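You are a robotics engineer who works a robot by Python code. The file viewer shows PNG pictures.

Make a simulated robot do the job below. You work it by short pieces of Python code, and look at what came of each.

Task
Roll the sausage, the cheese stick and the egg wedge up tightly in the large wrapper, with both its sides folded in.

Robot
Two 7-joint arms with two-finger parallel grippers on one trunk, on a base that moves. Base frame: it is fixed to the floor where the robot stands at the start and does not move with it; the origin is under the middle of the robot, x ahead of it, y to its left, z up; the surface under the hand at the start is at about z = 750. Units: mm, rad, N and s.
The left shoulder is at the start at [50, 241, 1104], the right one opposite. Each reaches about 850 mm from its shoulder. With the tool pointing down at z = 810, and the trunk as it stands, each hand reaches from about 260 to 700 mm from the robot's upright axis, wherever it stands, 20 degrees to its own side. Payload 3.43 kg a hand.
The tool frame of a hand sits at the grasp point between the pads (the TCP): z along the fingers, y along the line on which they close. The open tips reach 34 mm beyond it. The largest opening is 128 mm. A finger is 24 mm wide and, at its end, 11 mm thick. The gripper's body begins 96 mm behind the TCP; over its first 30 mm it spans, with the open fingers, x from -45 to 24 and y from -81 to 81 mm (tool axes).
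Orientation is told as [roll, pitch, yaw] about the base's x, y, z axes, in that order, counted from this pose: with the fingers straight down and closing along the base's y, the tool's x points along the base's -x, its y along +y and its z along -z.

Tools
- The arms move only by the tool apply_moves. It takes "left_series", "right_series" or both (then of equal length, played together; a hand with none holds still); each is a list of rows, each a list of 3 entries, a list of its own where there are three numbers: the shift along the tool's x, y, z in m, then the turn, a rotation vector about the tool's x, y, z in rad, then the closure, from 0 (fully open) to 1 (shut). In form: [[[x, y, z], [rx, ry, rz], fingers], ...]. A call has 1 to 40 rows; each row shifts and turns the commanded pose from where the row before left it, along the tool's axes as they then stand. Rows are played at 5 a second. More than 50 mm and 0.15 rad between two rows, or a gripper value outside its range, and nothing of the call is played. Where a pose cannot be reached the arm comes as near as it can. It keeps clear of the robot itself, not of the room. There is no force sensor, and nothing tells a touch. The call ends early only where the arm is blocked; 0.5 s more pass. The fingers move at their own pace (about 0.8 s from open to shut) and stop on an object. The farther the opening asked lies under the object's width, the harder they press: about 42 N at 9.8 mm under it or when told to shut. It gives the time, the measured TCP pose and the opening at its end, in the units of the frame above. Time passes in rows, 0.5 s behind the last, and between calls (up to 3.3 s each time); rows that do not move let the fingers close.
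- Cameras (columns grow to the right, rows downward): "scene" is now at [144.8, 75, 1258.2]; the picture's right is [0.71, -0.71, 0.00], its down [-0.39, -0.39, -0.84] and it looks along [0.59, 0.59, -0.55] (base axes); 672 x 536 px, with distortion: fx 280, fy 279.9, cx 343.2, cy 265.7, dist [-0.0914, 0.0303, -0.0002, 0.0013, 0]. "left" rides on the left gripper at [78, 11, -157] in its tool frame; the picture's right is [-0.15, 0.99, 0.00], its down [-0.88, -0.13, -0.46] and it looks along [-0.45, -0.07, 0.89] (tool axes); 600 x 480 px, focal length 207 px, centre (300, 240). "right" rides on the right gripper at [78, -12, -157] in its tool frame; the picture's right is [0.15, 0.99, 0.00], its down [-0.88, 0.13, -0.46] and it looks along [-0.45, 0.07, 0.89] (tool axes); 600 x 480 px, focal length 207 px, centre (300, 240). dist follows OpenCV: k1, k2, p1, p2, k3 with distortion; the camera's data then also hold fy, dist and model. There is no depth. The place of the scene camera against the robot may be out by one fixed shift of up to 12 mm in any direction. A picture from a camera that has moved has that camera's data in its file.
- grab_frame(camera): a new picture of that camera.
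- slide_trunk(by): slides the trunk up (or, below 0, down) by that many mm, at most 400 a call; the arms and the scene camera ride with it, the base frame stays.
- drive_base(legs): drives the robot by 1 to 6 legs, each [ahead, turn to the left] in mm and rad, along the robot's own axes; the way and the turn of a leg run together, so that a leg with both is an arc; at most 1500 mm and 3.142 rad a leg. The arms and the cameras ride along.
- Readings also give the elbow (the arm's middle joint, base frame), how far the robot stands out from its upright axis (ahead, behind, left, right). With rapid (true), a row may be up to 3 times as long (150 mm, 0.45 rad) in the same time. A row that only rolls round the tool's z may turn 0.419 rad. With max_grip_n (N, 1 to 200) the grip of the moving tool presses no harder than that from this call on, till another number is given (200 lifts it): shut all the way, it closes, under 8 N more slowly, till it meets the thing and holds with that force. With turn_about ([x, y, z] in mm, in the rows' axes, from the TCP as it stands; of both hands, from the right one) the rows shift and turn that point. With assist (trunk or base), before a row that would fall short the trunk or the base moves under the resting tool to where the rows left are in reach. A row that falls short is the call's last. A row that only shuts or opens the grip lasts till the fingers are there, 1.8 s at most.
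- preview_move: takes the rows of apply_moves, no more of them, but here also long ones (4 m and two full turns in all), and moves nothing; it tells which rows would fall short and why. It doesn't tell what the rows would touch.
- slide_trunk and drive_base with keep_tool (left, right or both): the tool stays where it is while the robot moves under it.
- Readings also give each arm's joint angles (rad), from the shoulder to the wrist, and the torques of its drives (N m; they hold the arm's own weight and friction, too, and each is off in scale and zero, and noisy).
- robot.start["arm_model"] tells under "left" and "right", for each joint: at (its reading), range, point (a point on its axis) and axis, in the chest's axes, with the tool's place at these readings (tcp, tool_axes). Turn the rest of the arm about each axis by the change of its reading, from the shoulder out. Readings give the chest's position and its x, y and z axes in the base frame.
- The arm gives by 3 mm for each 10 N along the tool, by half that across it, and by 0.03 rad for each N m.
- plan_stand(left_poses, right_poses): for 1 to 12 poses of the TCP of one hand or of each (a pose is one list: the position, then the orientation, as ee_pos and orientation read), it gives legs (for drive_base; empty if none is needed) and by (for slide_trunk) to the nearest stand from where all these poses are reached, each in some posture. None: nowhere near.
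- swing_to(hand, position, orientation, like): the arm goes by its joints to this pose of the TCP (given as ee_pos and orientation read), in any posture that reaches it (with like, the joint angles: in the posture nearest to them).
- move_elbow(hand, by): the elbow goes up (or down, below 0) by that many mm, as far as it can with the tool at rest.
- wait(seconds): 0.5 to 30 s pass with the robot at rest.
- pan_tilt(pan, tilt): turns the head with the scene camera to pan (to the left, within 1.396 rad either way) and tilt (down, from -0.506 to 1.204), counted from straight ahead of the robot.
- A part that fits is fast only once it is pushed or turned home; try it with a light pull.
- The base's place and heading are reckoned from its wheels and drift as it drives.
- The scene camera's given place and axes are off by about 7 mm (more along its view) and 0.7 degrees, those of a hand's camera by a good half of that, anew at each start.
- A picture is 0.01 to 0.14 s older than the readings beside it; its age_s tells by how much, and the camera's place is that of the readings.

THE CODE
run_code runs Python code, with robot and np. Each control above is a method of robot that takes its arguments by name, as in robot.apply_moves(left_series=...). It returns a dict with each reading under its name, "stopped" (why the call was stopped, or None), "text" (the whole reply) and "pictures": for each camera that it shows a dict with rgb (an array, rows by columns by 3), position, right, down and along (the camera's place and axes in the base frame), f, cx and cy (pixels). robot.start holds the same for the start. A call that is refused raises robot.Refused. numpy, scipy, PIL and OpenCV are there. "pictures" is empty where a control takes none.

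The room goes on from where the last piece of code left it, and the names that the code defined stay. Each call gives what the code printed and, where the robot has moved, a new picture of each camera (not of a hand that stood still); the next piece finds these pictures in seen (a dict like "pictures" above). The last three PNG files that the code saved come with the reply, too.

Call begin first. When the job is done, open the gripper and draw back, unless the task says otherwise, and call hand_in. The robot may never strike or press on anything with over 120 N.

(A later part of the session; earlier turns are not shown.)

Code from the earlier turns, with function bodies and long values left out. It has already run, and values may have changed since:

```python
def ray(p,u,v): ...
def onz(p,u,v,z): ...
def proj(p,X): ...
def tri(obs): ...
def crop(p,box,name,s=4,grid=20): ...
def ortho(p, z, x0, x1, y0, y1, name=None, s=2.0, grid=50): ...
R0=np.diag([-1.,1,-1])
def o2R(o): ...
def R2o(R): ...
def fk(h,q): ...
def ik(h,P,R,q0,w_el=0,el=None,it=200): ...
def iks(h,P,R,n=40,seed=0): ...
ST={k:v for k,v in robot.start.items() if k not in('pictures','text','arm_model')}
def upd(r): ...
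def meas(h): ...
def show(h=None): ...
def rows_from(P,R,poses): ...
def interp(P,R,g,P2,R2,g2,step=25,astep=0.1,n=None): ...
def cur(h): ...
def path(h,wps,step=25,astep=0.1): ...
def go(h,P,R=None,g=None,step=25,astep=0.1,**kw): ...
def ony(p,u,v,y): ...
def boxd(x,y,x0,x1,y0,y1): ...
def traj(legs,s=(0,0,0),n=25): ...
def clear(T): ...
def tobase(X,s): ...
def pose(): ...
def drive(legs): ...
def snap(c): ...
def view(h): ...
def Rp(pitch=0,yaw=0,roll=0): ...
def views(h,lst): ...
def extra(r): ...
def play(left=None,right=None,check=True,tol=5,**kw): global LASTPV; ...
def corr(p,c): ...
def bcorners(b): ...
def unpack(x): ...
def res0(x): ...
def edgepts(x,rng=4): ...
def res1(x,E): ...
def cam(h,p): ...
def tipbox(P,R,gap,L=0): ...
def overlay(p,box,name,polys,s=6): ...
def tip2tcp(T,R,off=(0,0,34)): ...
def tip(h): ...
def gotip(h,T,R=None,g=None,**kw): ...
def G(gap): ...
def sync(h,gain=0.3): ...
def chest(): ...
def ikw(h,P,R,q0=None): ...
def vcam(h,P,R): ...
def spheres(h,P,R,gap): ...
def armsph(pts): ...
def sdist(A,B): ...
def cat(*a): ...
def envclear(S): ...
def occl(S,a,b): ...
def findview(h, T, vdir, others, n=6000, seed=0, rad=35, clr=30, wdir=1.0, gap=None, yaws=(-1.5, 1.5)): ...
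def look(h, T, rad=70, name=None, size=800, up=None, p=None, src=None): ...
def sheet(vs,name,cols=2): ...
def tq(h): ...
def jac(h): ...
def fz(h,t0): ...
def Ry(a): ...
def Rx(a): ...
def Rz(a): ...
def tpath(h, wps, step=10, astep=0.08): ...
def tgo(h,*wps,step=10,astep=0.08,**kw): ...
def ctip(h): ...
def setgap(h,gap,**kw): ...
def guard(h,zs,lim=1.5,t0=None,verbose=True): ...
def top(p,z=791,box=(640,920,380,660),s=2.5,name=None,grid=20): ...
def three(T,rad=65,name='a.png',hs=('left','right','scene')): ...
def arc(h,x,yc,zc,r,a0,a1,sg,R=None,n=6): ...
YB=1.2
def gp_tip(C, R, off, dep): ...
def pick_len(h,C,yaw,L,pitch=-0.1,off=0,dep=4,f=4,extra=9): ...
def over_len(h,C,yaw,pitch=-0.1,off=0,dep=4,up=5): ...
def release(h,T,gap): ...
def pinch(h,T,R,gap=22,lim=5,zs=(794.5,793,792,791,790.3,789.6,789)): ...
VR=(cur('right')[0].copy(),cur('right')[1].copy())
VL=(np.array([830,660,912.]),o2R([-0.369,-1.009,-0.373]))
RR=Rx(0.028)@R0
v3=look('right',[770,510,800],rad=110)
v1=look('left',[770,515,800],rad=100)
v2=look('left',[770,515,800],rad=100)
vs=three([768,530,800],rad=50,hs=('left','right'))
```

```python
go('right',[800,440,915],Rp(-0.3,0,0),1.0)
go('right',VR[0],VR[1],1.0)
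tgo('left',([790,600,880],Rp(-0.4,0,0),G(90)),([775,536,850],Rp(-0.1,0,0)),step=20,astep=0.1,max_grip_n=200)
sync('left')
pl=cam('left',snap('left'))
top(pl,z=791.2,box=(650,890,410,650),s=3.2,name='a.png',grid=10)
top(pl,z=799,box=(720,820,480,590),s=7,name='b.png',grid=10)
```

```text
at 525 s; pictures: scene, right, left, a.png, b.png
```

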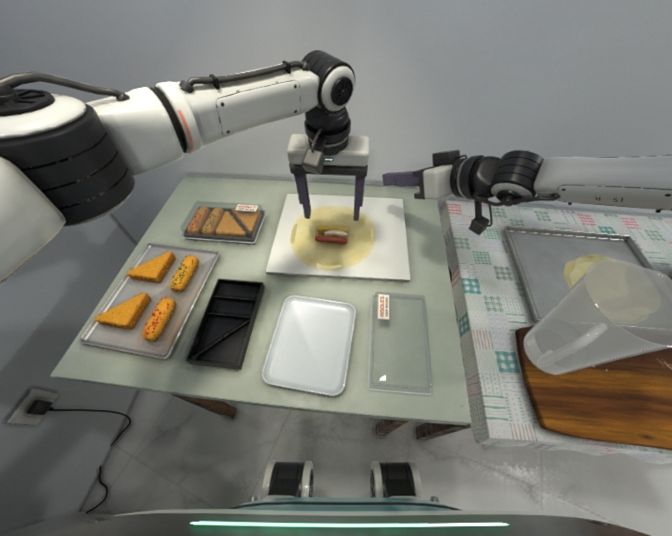

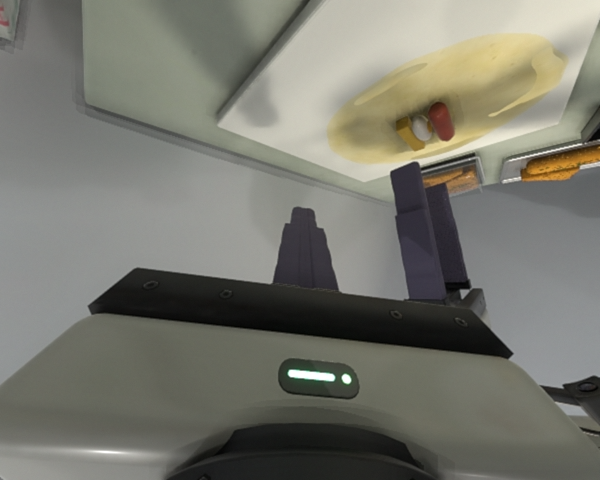

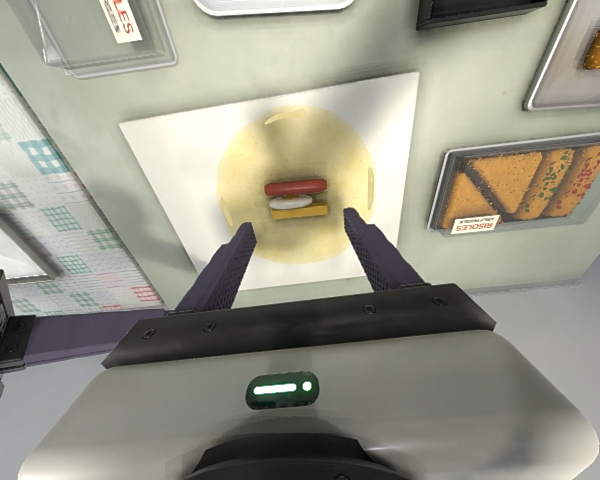

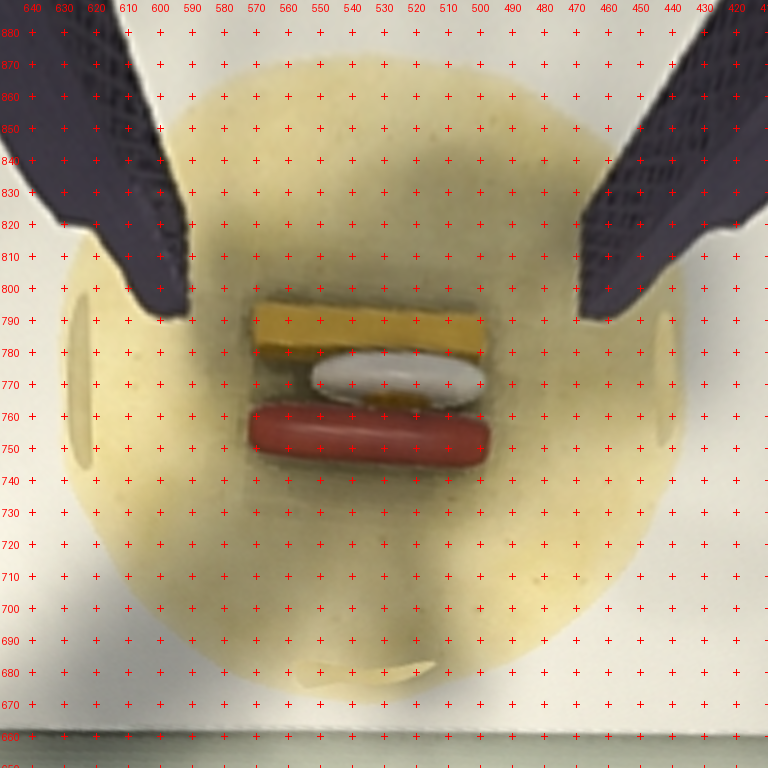

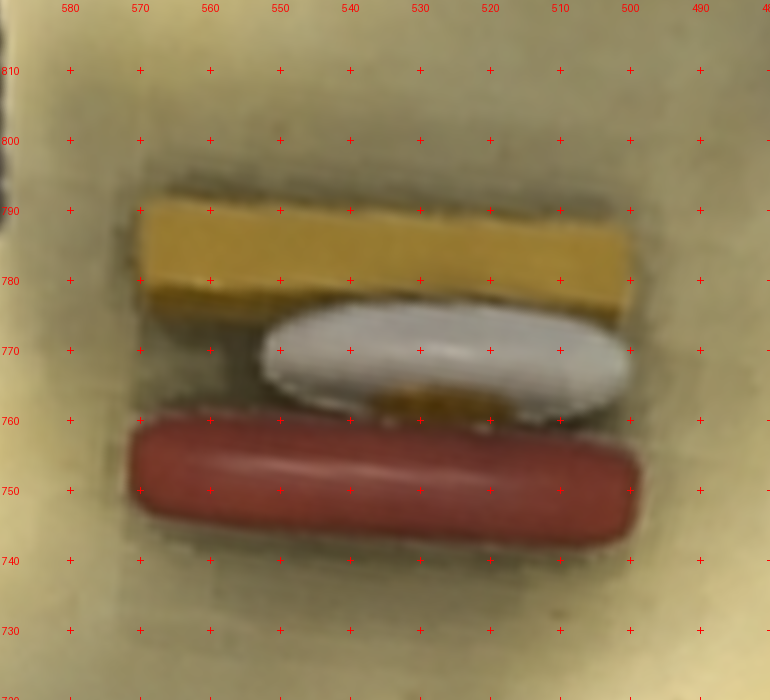

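```python
pick_len('left',[782,535+YB,799],-0.05,68,pitch=-0.12,off=5,dep=2.5,f=4)
T=over_len('left',[730,535+YB,799.3],0.0,pitch=-0.12,off=5,dep=2.5,up=4)
release('left',T,80)
tgo('left',([775,530,845],Rp(-0.1,0,0)),step=15); sync('left')
pl=cam('left',snap('left'))
top(pl,z=799,box=(710,820,480,590),s=7,name='b.png',grid=10)
look('right',[765,530,800],rad=55,name='a.png');
```

```text
gap 67.5 [-1.787  1.753  0.728]
gap 67.5
at [-0.891 -0.37   4.541]
at 540 s; pictures: scene, left, b.png, a.png
```

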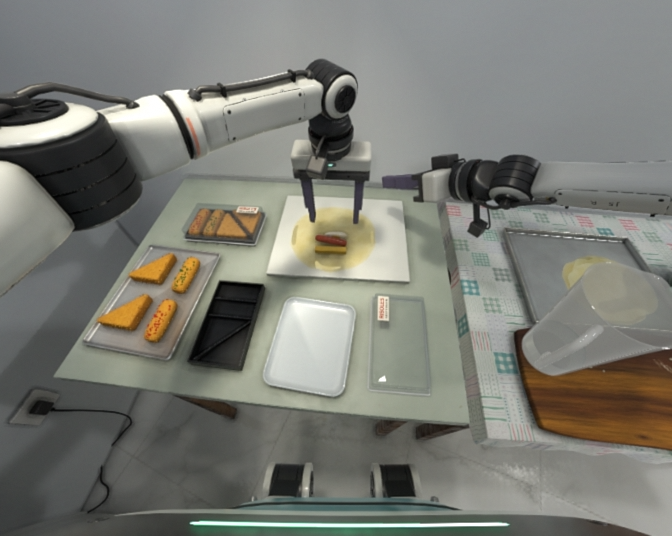

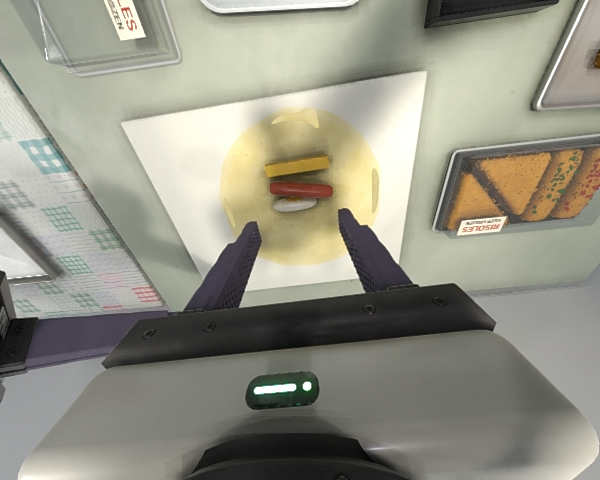

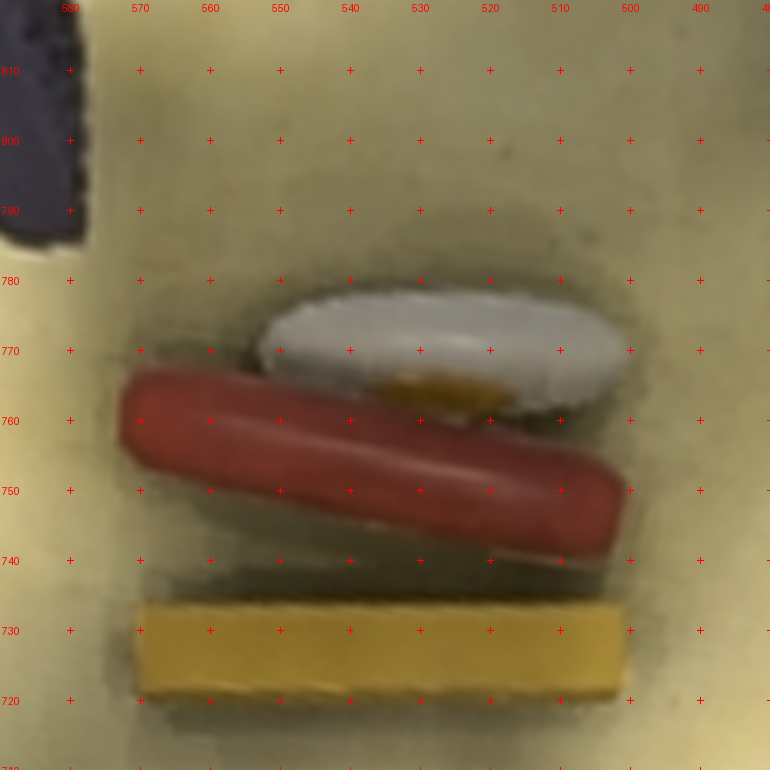

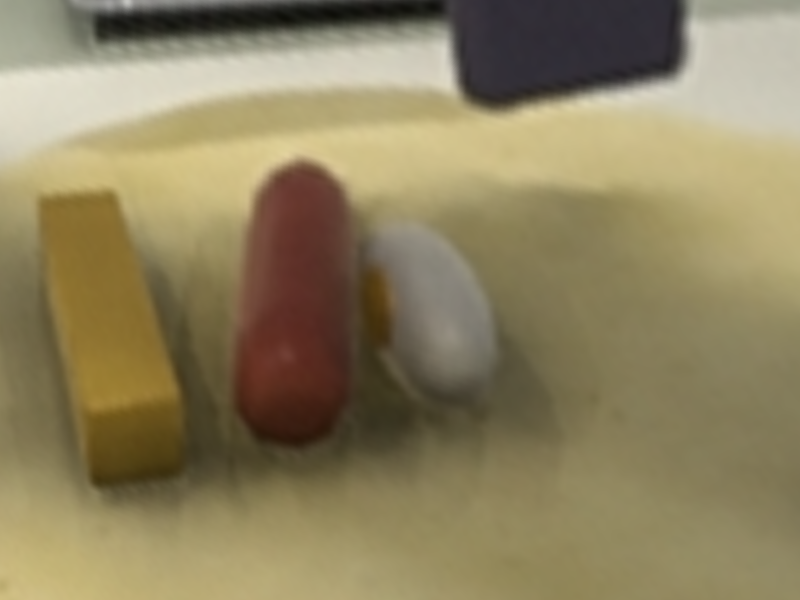

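```python
pick_len('left',[753.7,536.3+YB,800.4],-0.19,72,pitch=-0.05,off=0,dep=4,f=4)
T=over_len('left',[797,535+YB,800.7],0.0,pitch=-0.15,off=0,dep=4,up=4)
release('left',T,82)
pick_len('left',[727,535.7+YB,799],0.0,68,pitch=-0.05,off=0,dep=2.5,f=4)
T=over_len('left',[752,535+YB,799.2],0.0,pitch=-0.05,off=0,dep=2.5,up=4)
release('left',T,80)
tgo('left',([778,530,845],Rp(-0.1,0,0)),step=15); sync('left')
pl=cam('left',snap('left'))
top(pl,z=799,box=(710,820,480,590),s=7,name='b.png',grid=10)
look('right',[770,530,800],rad=55,name='a.png');
```

```text
gap 71.3 [ 0.589  0.2   -0.455]
gap 71.3
at [0.085 0.083 1.453]
gap 67.9 [0.275 0.037 0.639]
gap 67.9
at [1.742 0.87  1.443]
at 568 s; pictures: scene, left, b.png, a.png
```

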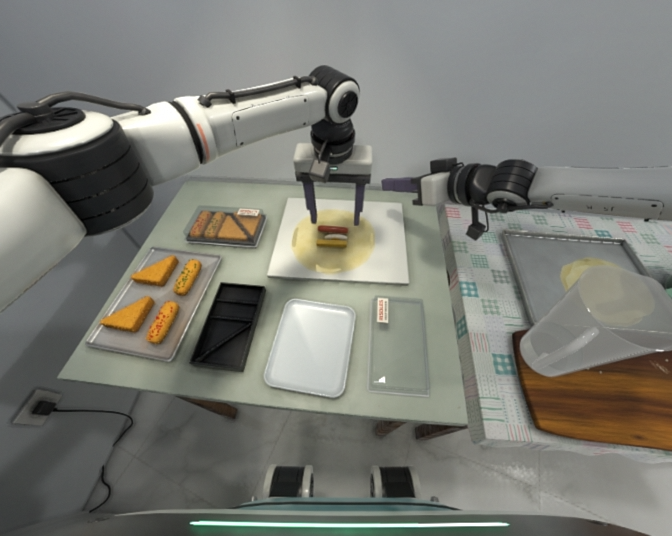

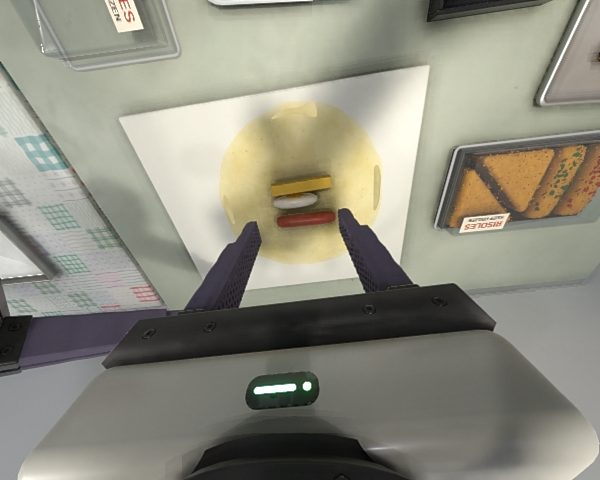

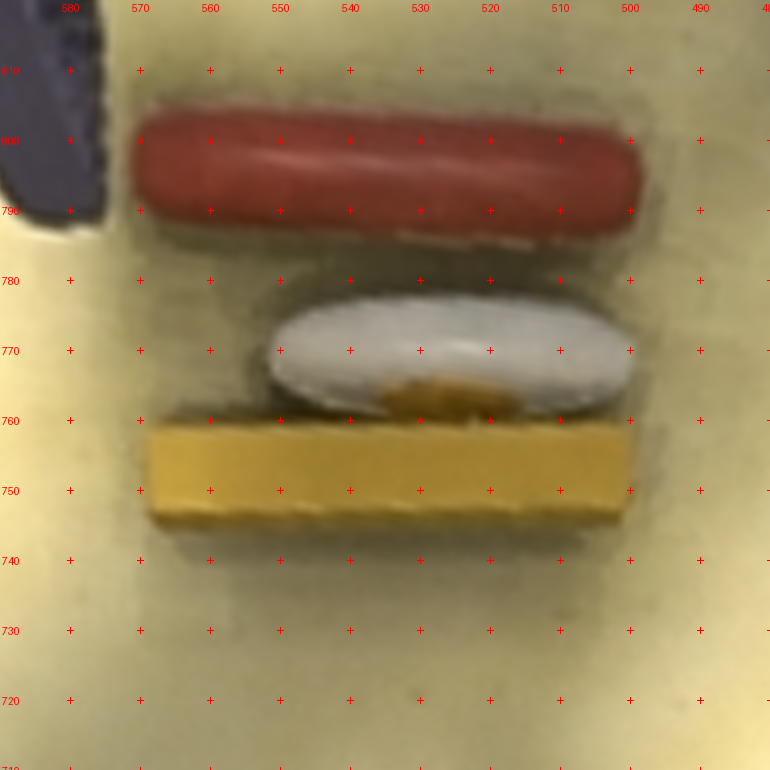

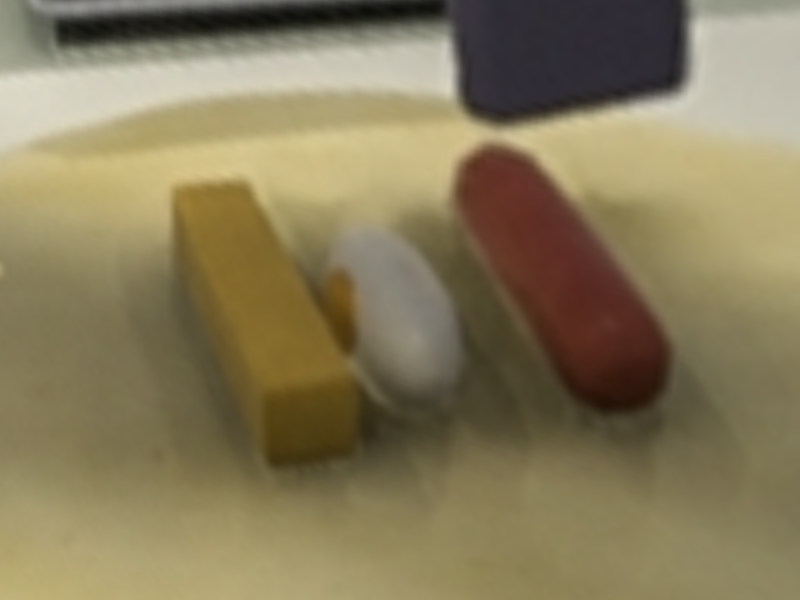

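```python
pick_len('left',[769.5,525.7+YB,801.8],0.0,51,pitch=-0.1,off=3.5,dep=5,f=3)
T=over_len('left',[712,535+YB,802],0.0,pitch=-0.1,off=3.5,dep=5,up=4)
release('left',T,63)
pick_len('left',[795.5,534.7+YB,800.4],-0.03,72,pitch=-0.15,off=0,dep=4,f=4)
T=over_len('left',[767,534.7+YB,800.7],0.0,pitch=-0.1,off=4,dep=4,up=4) if False else over_len('left',[767,534.7+YB,800.7],0.0,pitch=-0.1,off=0,dep=4,up=3)
tgo('left',(T+[0,0,0.5],),step=2); T=T+[-2.0,0,0]
release('left',T,82)
tgo('left',([745,535,845],Rp(-0.1,0,0)),step=15); sync('left')
pl=cam('left',snap('left'))
top(pl,z=799,box=(690,800,480,590),s=7,name='b.png',grid=10)
look('right',[745,530,800],rad=55,name='a.png');
```

```text
gap 50.5 [0.045 0.931 0.189]
gap 50.5
at [-0.489 -0.935 -0.315]
gap 70.9 [ 0.176 -0.648  0.522]
gap 70.9
at [-0.006  1.355  0.04 ]
at 595 s; pictures: scene, left, b.png, a.png
```

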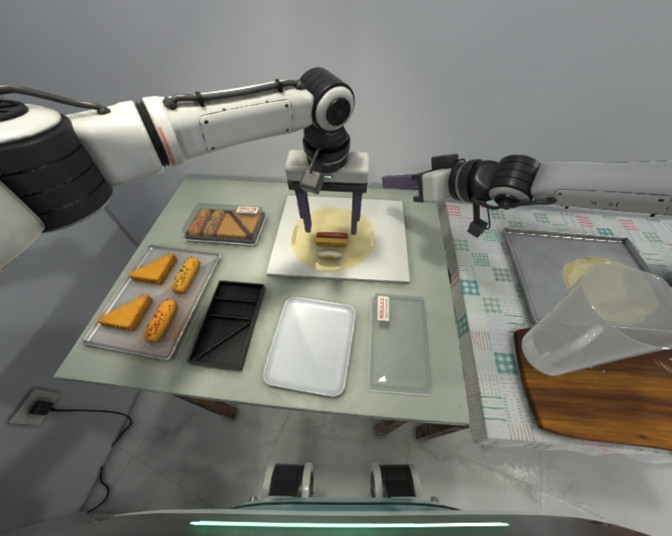

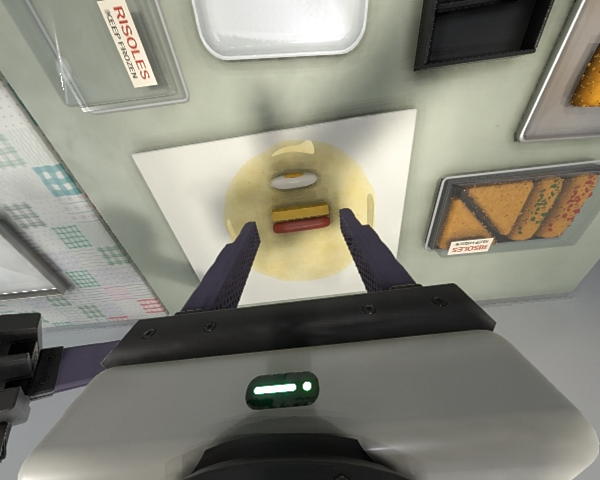

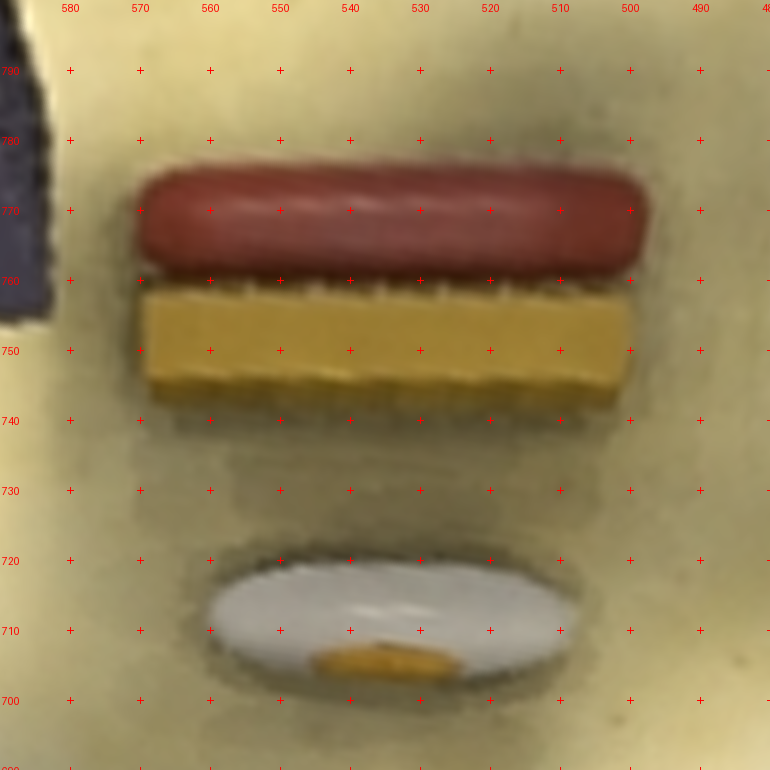

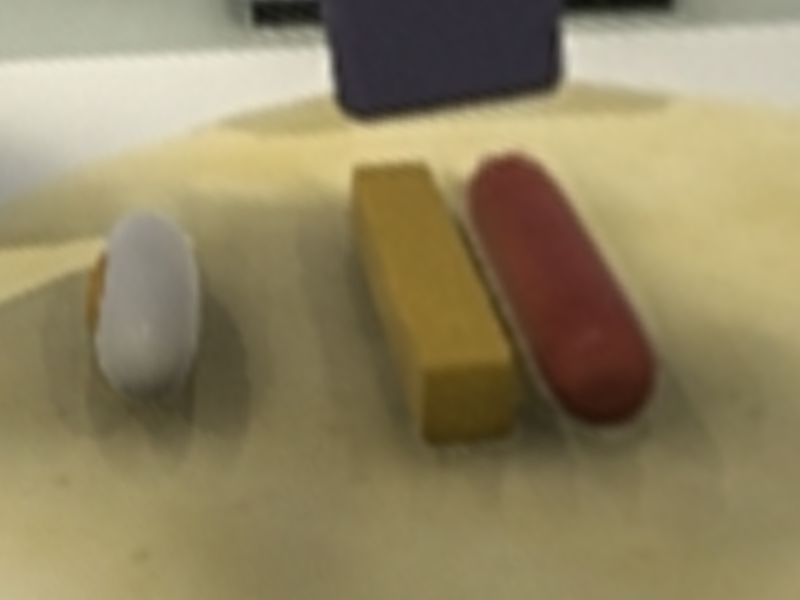

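```python
Ra=Rp(-0.95,0); C=[711.5,534+YB,802]
T=gp_tip(C,Ra,7,4.5); print(T)
tgo('left',([T[0],T[1],835],Ra,G(61)),step=15,astep=0.1,max_grip_n=200); sync('left')
tgo('left',(T+[0,0,10],),step=10); sync('left'); tgo('left',(T,),step=4)
go('left',None,None,1.0,max_grip_n=3,check=False); upd(robot.wait(seconds=0.5)); print(ST['left_finger_gap'],tip('left')-T)
Rb=Rp(0.1,0); T2=gp_tip([712,534+YB,801],Rb,7,4.5); print(T2)
tgo('left',(T+[0,0,14],),(T2+[0,0,14],Rb),(T2+[0,0,4],Rb),step=6,astep=0.1); sync('left')
release('left',T2,63)
pl=cam('left',snap('left'))
top(pl,z=799,box=(690,800,480,590),s=7,name='b.png',grid=10)
look('right',[745,530,800],rad=55,name='a.png');
```

```text
[719.232 535.2   805.076]
50.0 [-0.217  1.187  1.03 ]
[718.516 535.2   795.824]
at [-1.109  0.004  0.637]
at 610 s; pictures: scene, left, b.png, a.png
```

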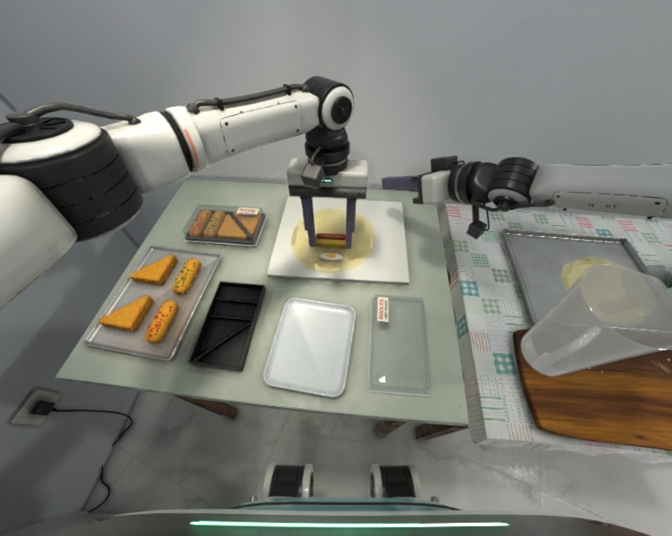

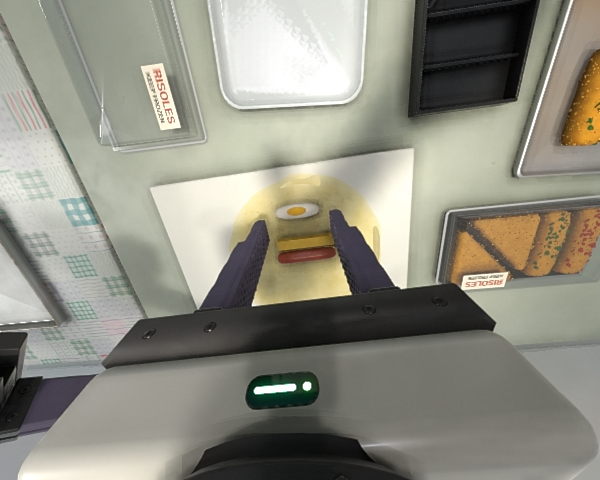

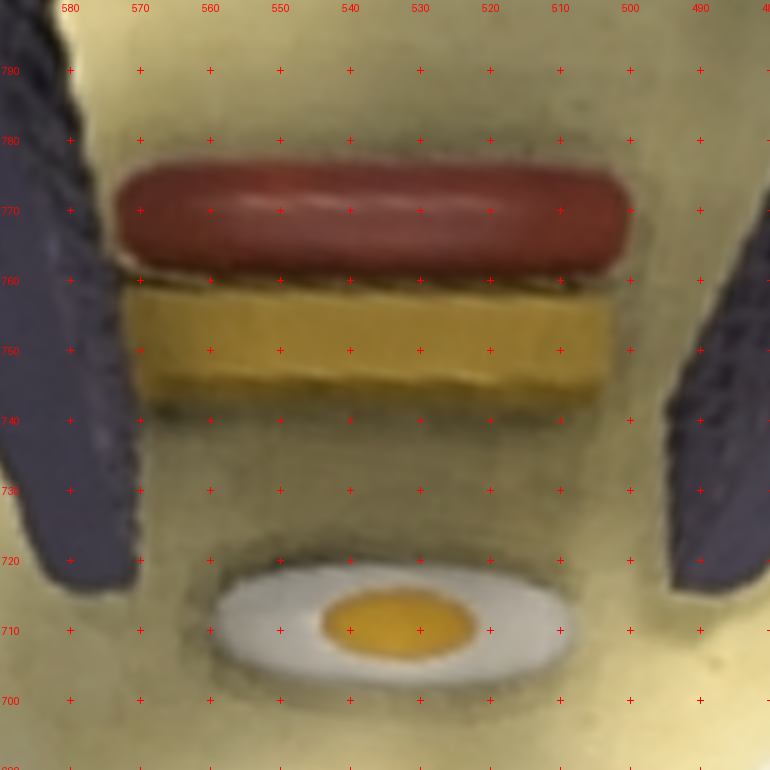

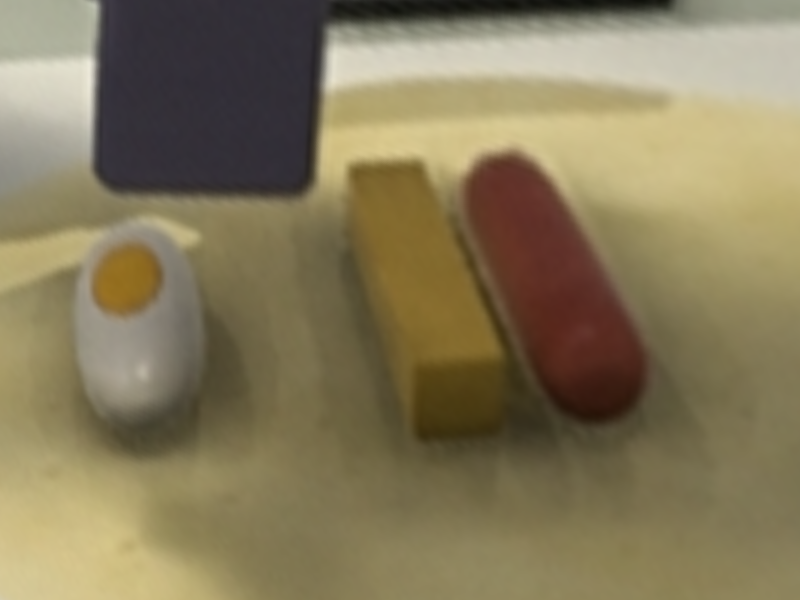

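```python
Rq=Rp(-0.13,0); yc=536.5+YB
tgo('left',([760,yc,835],Rq,G(32)),([793,yc,825],Rq),([793,yc,812],Rq),step=15,max_grip_n=200); sync('left')
tgo('left',([793,yc,797.5],Rq),step=5); tgo('left',([783.3,yc,797.5],Rq),step=2); print(tip('left'))
tgo('left',([788,yc,798],Rq),([788,yc,830],Rq),step=8)
pick_len('left',[710.5,533.7+YB,800.5],0.0,51,pitch=-0.05,off=0,dep=4,f=3)
T=over_len('left',[753,536.5+YB,811.8],0.0,pitch=-0.05,off=0,dep=3,up=5)
pl=cam('left',snap('left'))
top(pl,z=803,box=(700,810,480,590),s=7,name='b.png',grid=10)
look('right',[755,530,805],rad=45,name='a.png'); print(T,tip('left'))
```

```text
[783.708 537.723 798.787]
gap 50.9 [ 0.833 -0.735 -0.061]
gap 50.9
[753.15  537.7   808.804] [753.631 536.734 813.839]
at 625 s; pictures: scene, left, b.png, a.png
```

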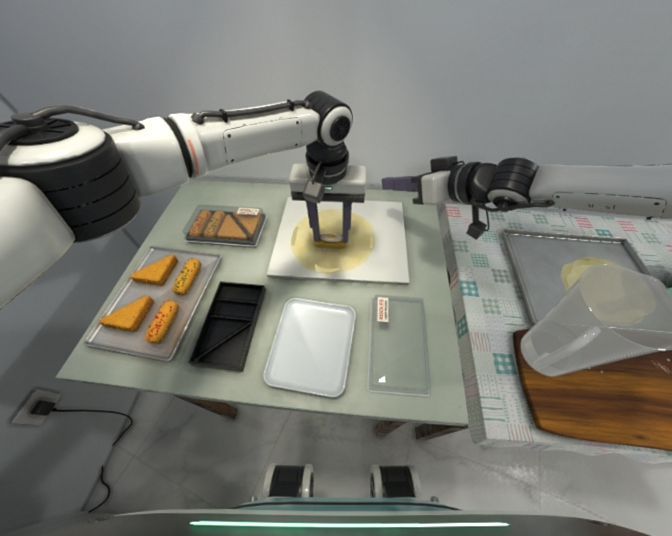

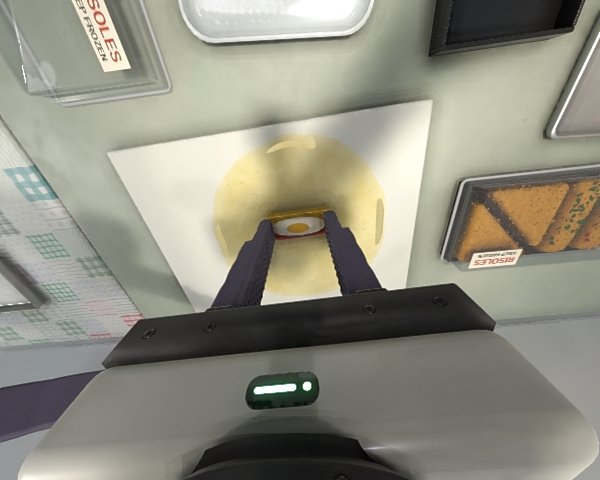

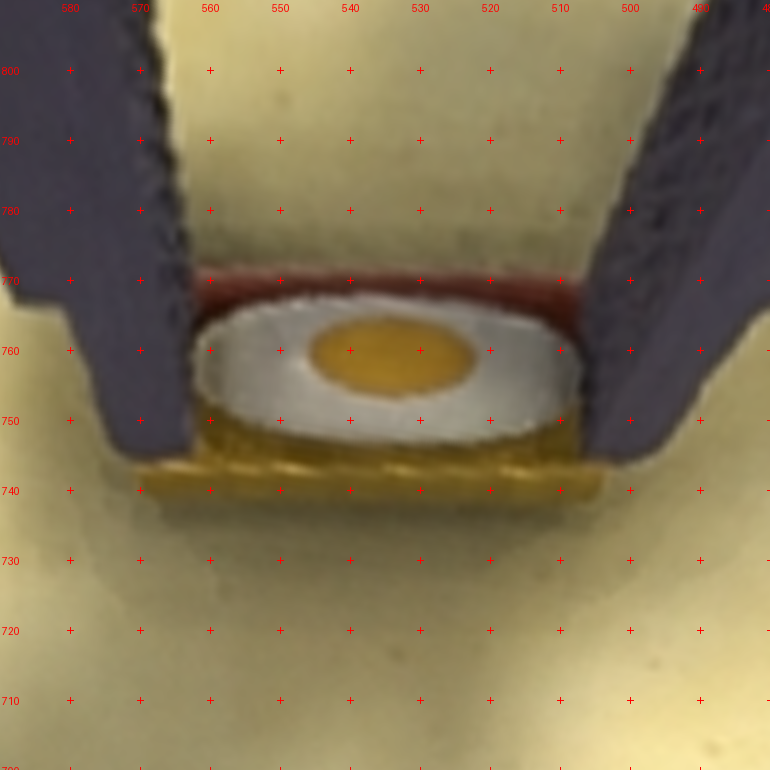

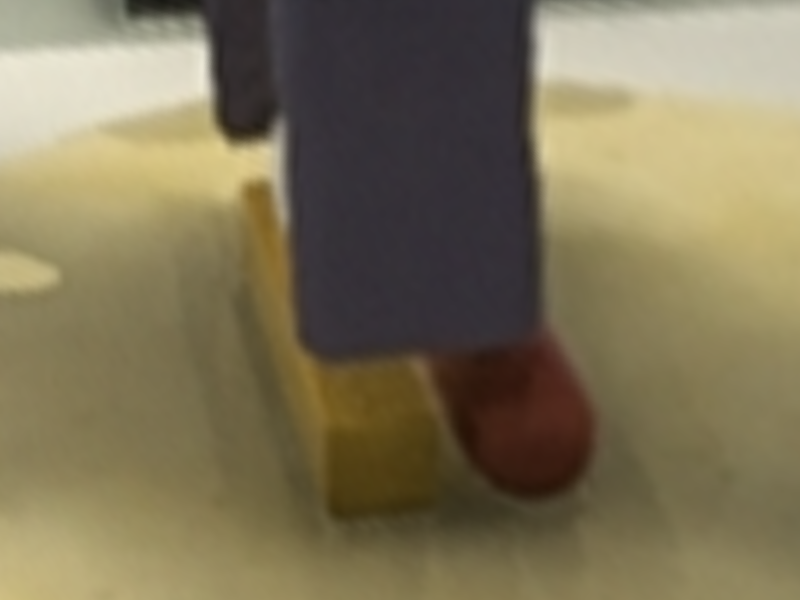

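```python
T=np.array([752.0,538.4,808.6])
tgo('left',(T+[0,0,3],),step=2); sync('left')
tgo('left',(T,),step=1.5); print(tip('left'))
setgap('left',55,max_grip_n=3); setgap('left',62); upd(robot.wait(seconds=0.5))
tgo('left',([752,538.4,825],),([765,538,850],Rp(-0.1,0),G(80)),step=8,max_grip_n=200); sync('left')
pl=cam('left',snap('left'))
top(pl,z=791.2,box=(650,890,410,650),s=3.2,name='b.png',grid=10)
look('right',[755,530,805],rad=45,name='a.png');
```

```text
[751.467 539.832 809.146]
at 630 s; pictures: scene, left, b.png, a.png
```

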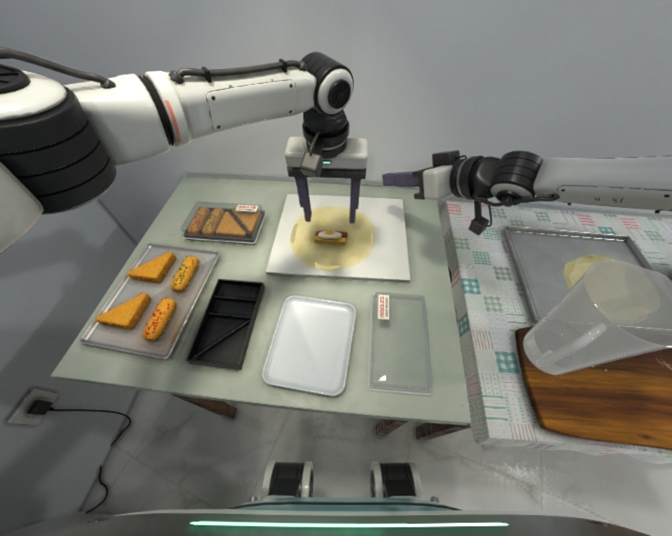

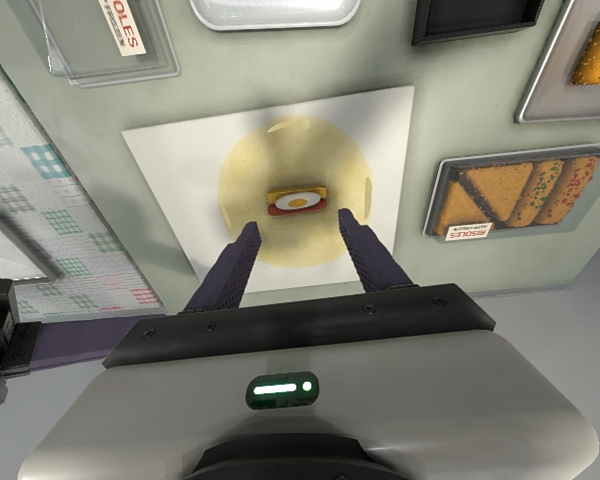

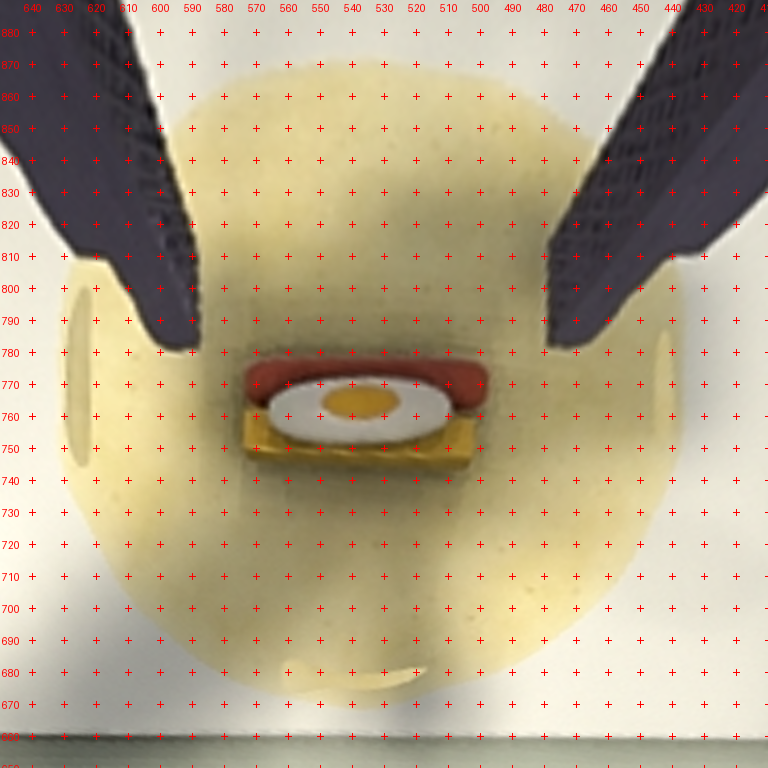

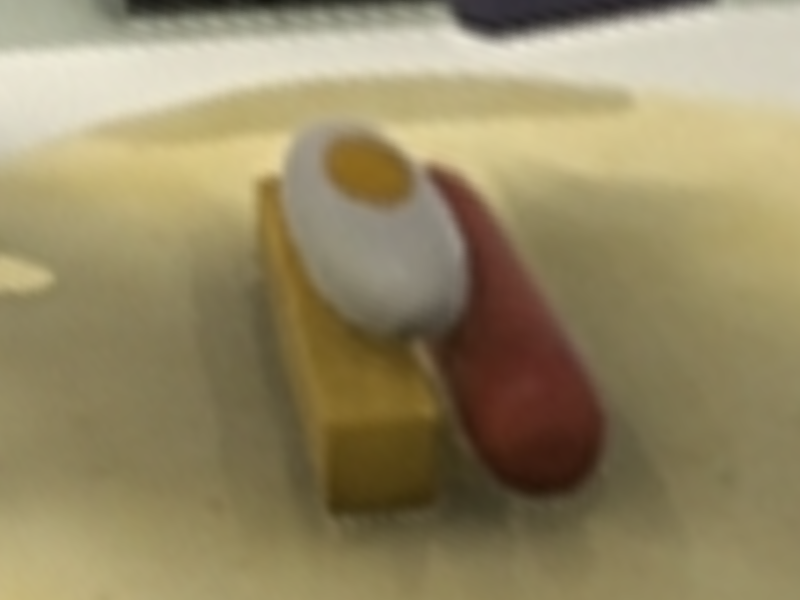

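```python
tgo('left',([790,600,880],Rp(-0.4,0,0),1.0),step=20,astep=0.1)
go('left',VL[0],VL[1],1.0)
go('right',[800,440,915],Rp(-0.3,0,0),G(22),max_grip_n=200)
tgo('right',([770,446,830],RR),([770,446,801],RR),step=15); sync('right')
vs=three([768,480,795],rad=70,hs=('left','right'))
sheet(vs,'a.png'); print(tip('right'))
top(vs[1]['src'],z=792,box=(700,840,410,590),s=4,name='b.png',grid=10)
```

```text
[771.168 445.484 800.912]
at 638 s; pictures: scene, right, left, a.png, b.png
```

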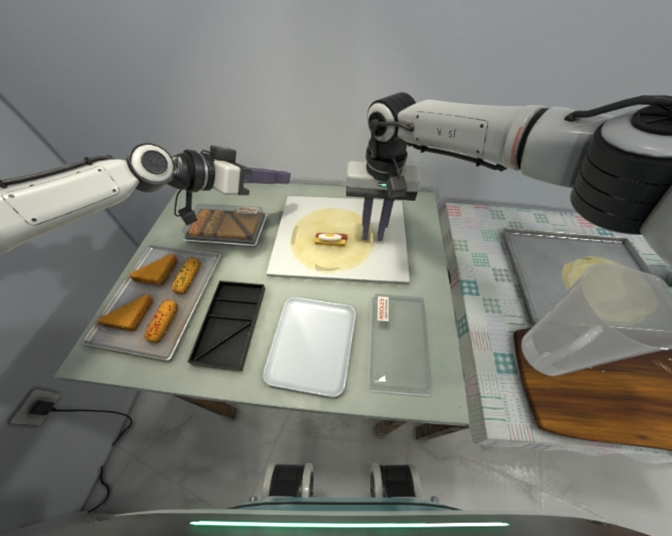

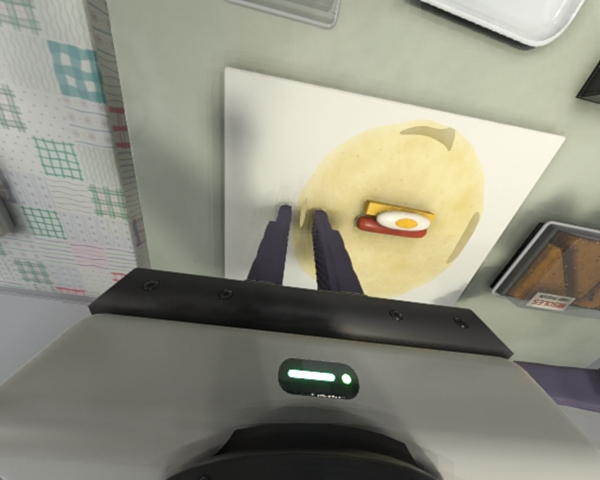

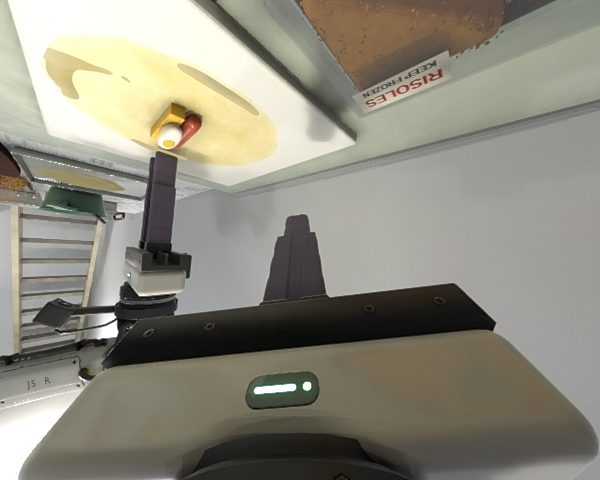

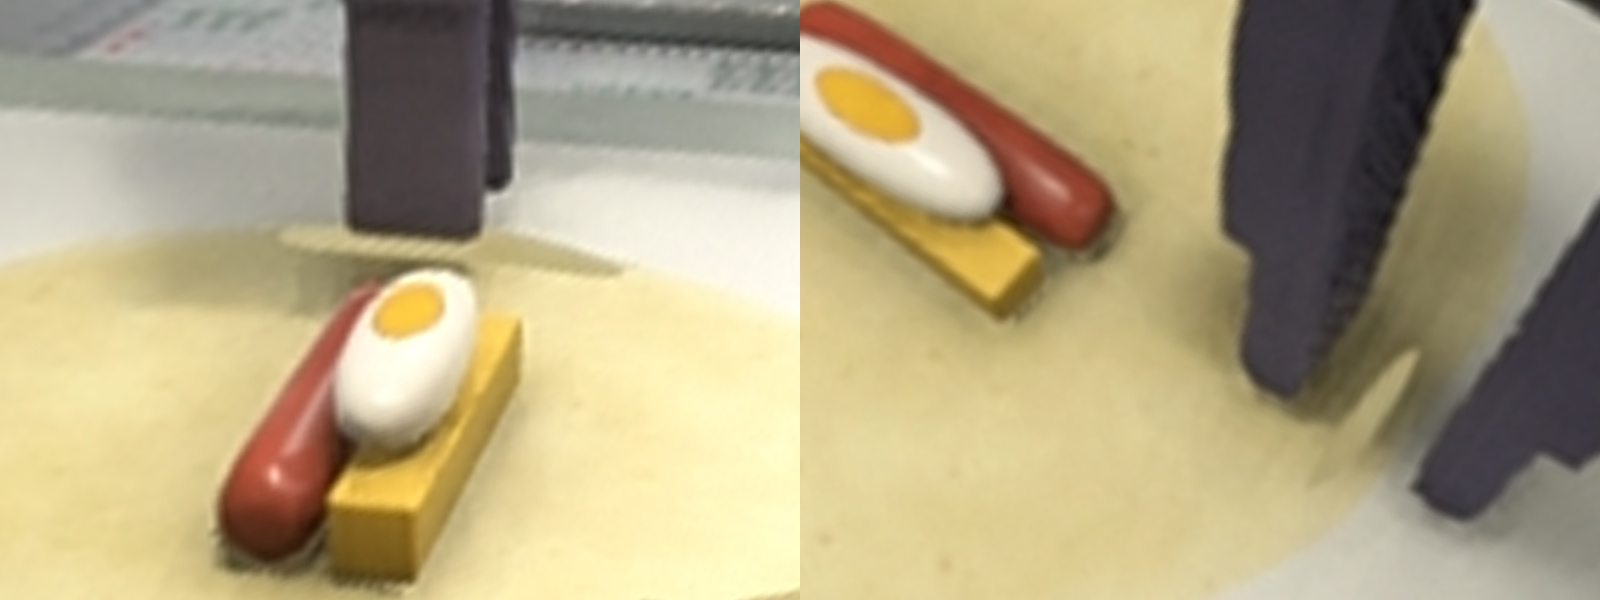

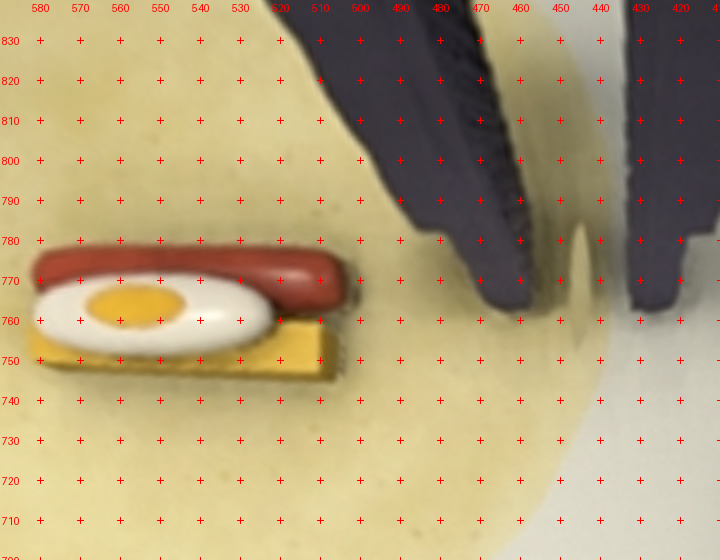

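```python
ok=pinch('right',[770,446.7],RR)
vs=three([768,490,795],rad=70,hs=('left','right'))
sheet(vs,'a.png')
top(vs[1]['src'],z=799,box=(700,840,410,590),s=4,name='b.png',grid=10)
```

```text
guard [(794.5, 793.8, 0.8), (793.0, 794.1, 0.8), (792.0, 794.0, 2.6), (791.0, 793.9, 4.1), (790.3, 793.9, 6.0)]
pinch gap 2.3 [769.867 448.356 793.72 ] [0.034, 0.001, -0.001]
at 644 s; pictures: scene, right, a.png, b.png
```

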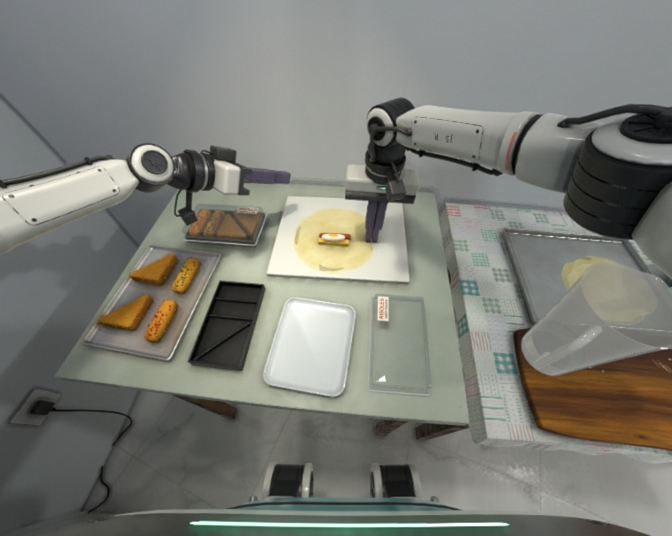

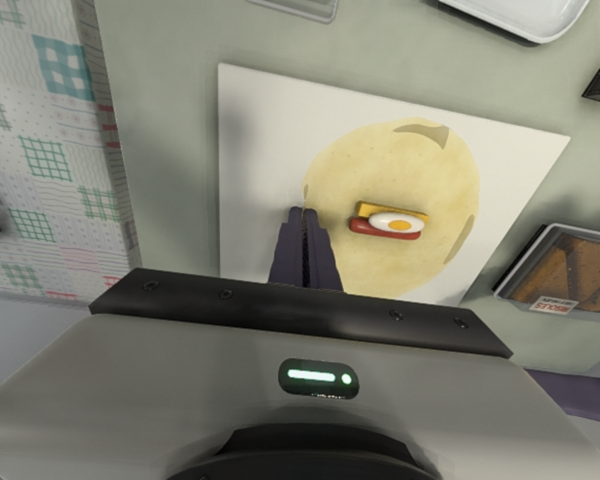

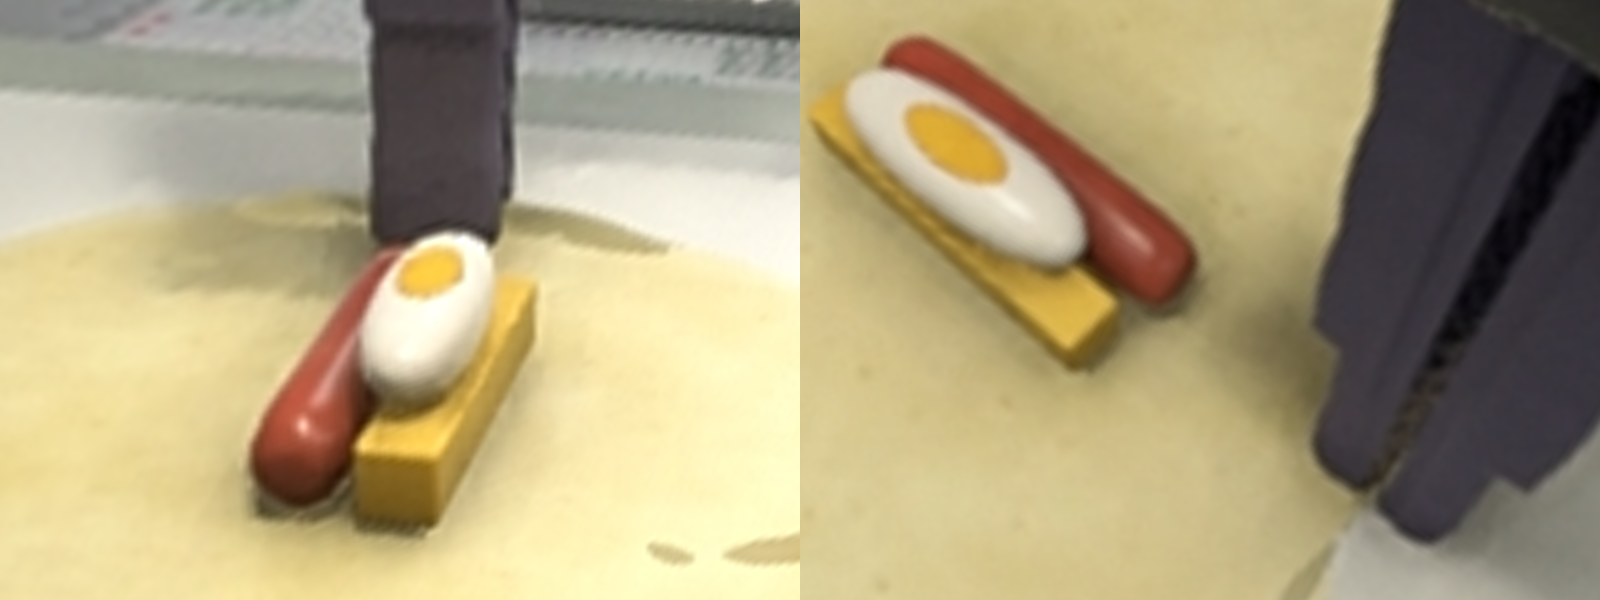

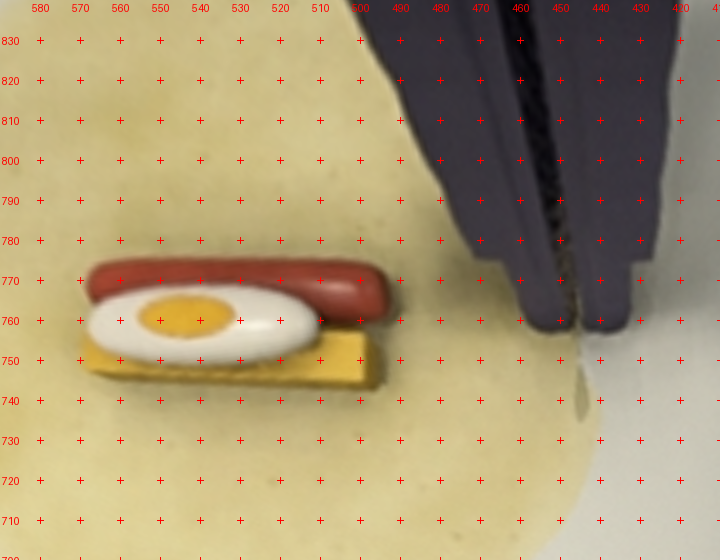

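```python
x=771
tgo('right',([x,448,797.5],RR),*arc('right',x,494,793.5,43.5,0.2,1.57,-1,RR,n=7),step=8)
tgo('right',*arc('right',x,494,807.5,29.5,1.57,2.65,-1,RR,n=5)[1:],step=6)
vs=three([765,515,805],rad=70,hs=('left','right'))
sheet(vs,'a.png'); print(tip('right'),ST['right_finger_gap'])
top(vs[1]['src'],z=799,box=(660,880,440,660),s=3.5,name='b.png',grid=10)
```

```text
[771.034 521.388 820.917] 2.3
at 650 s; pictures: scene, right, a.png, b.png
```

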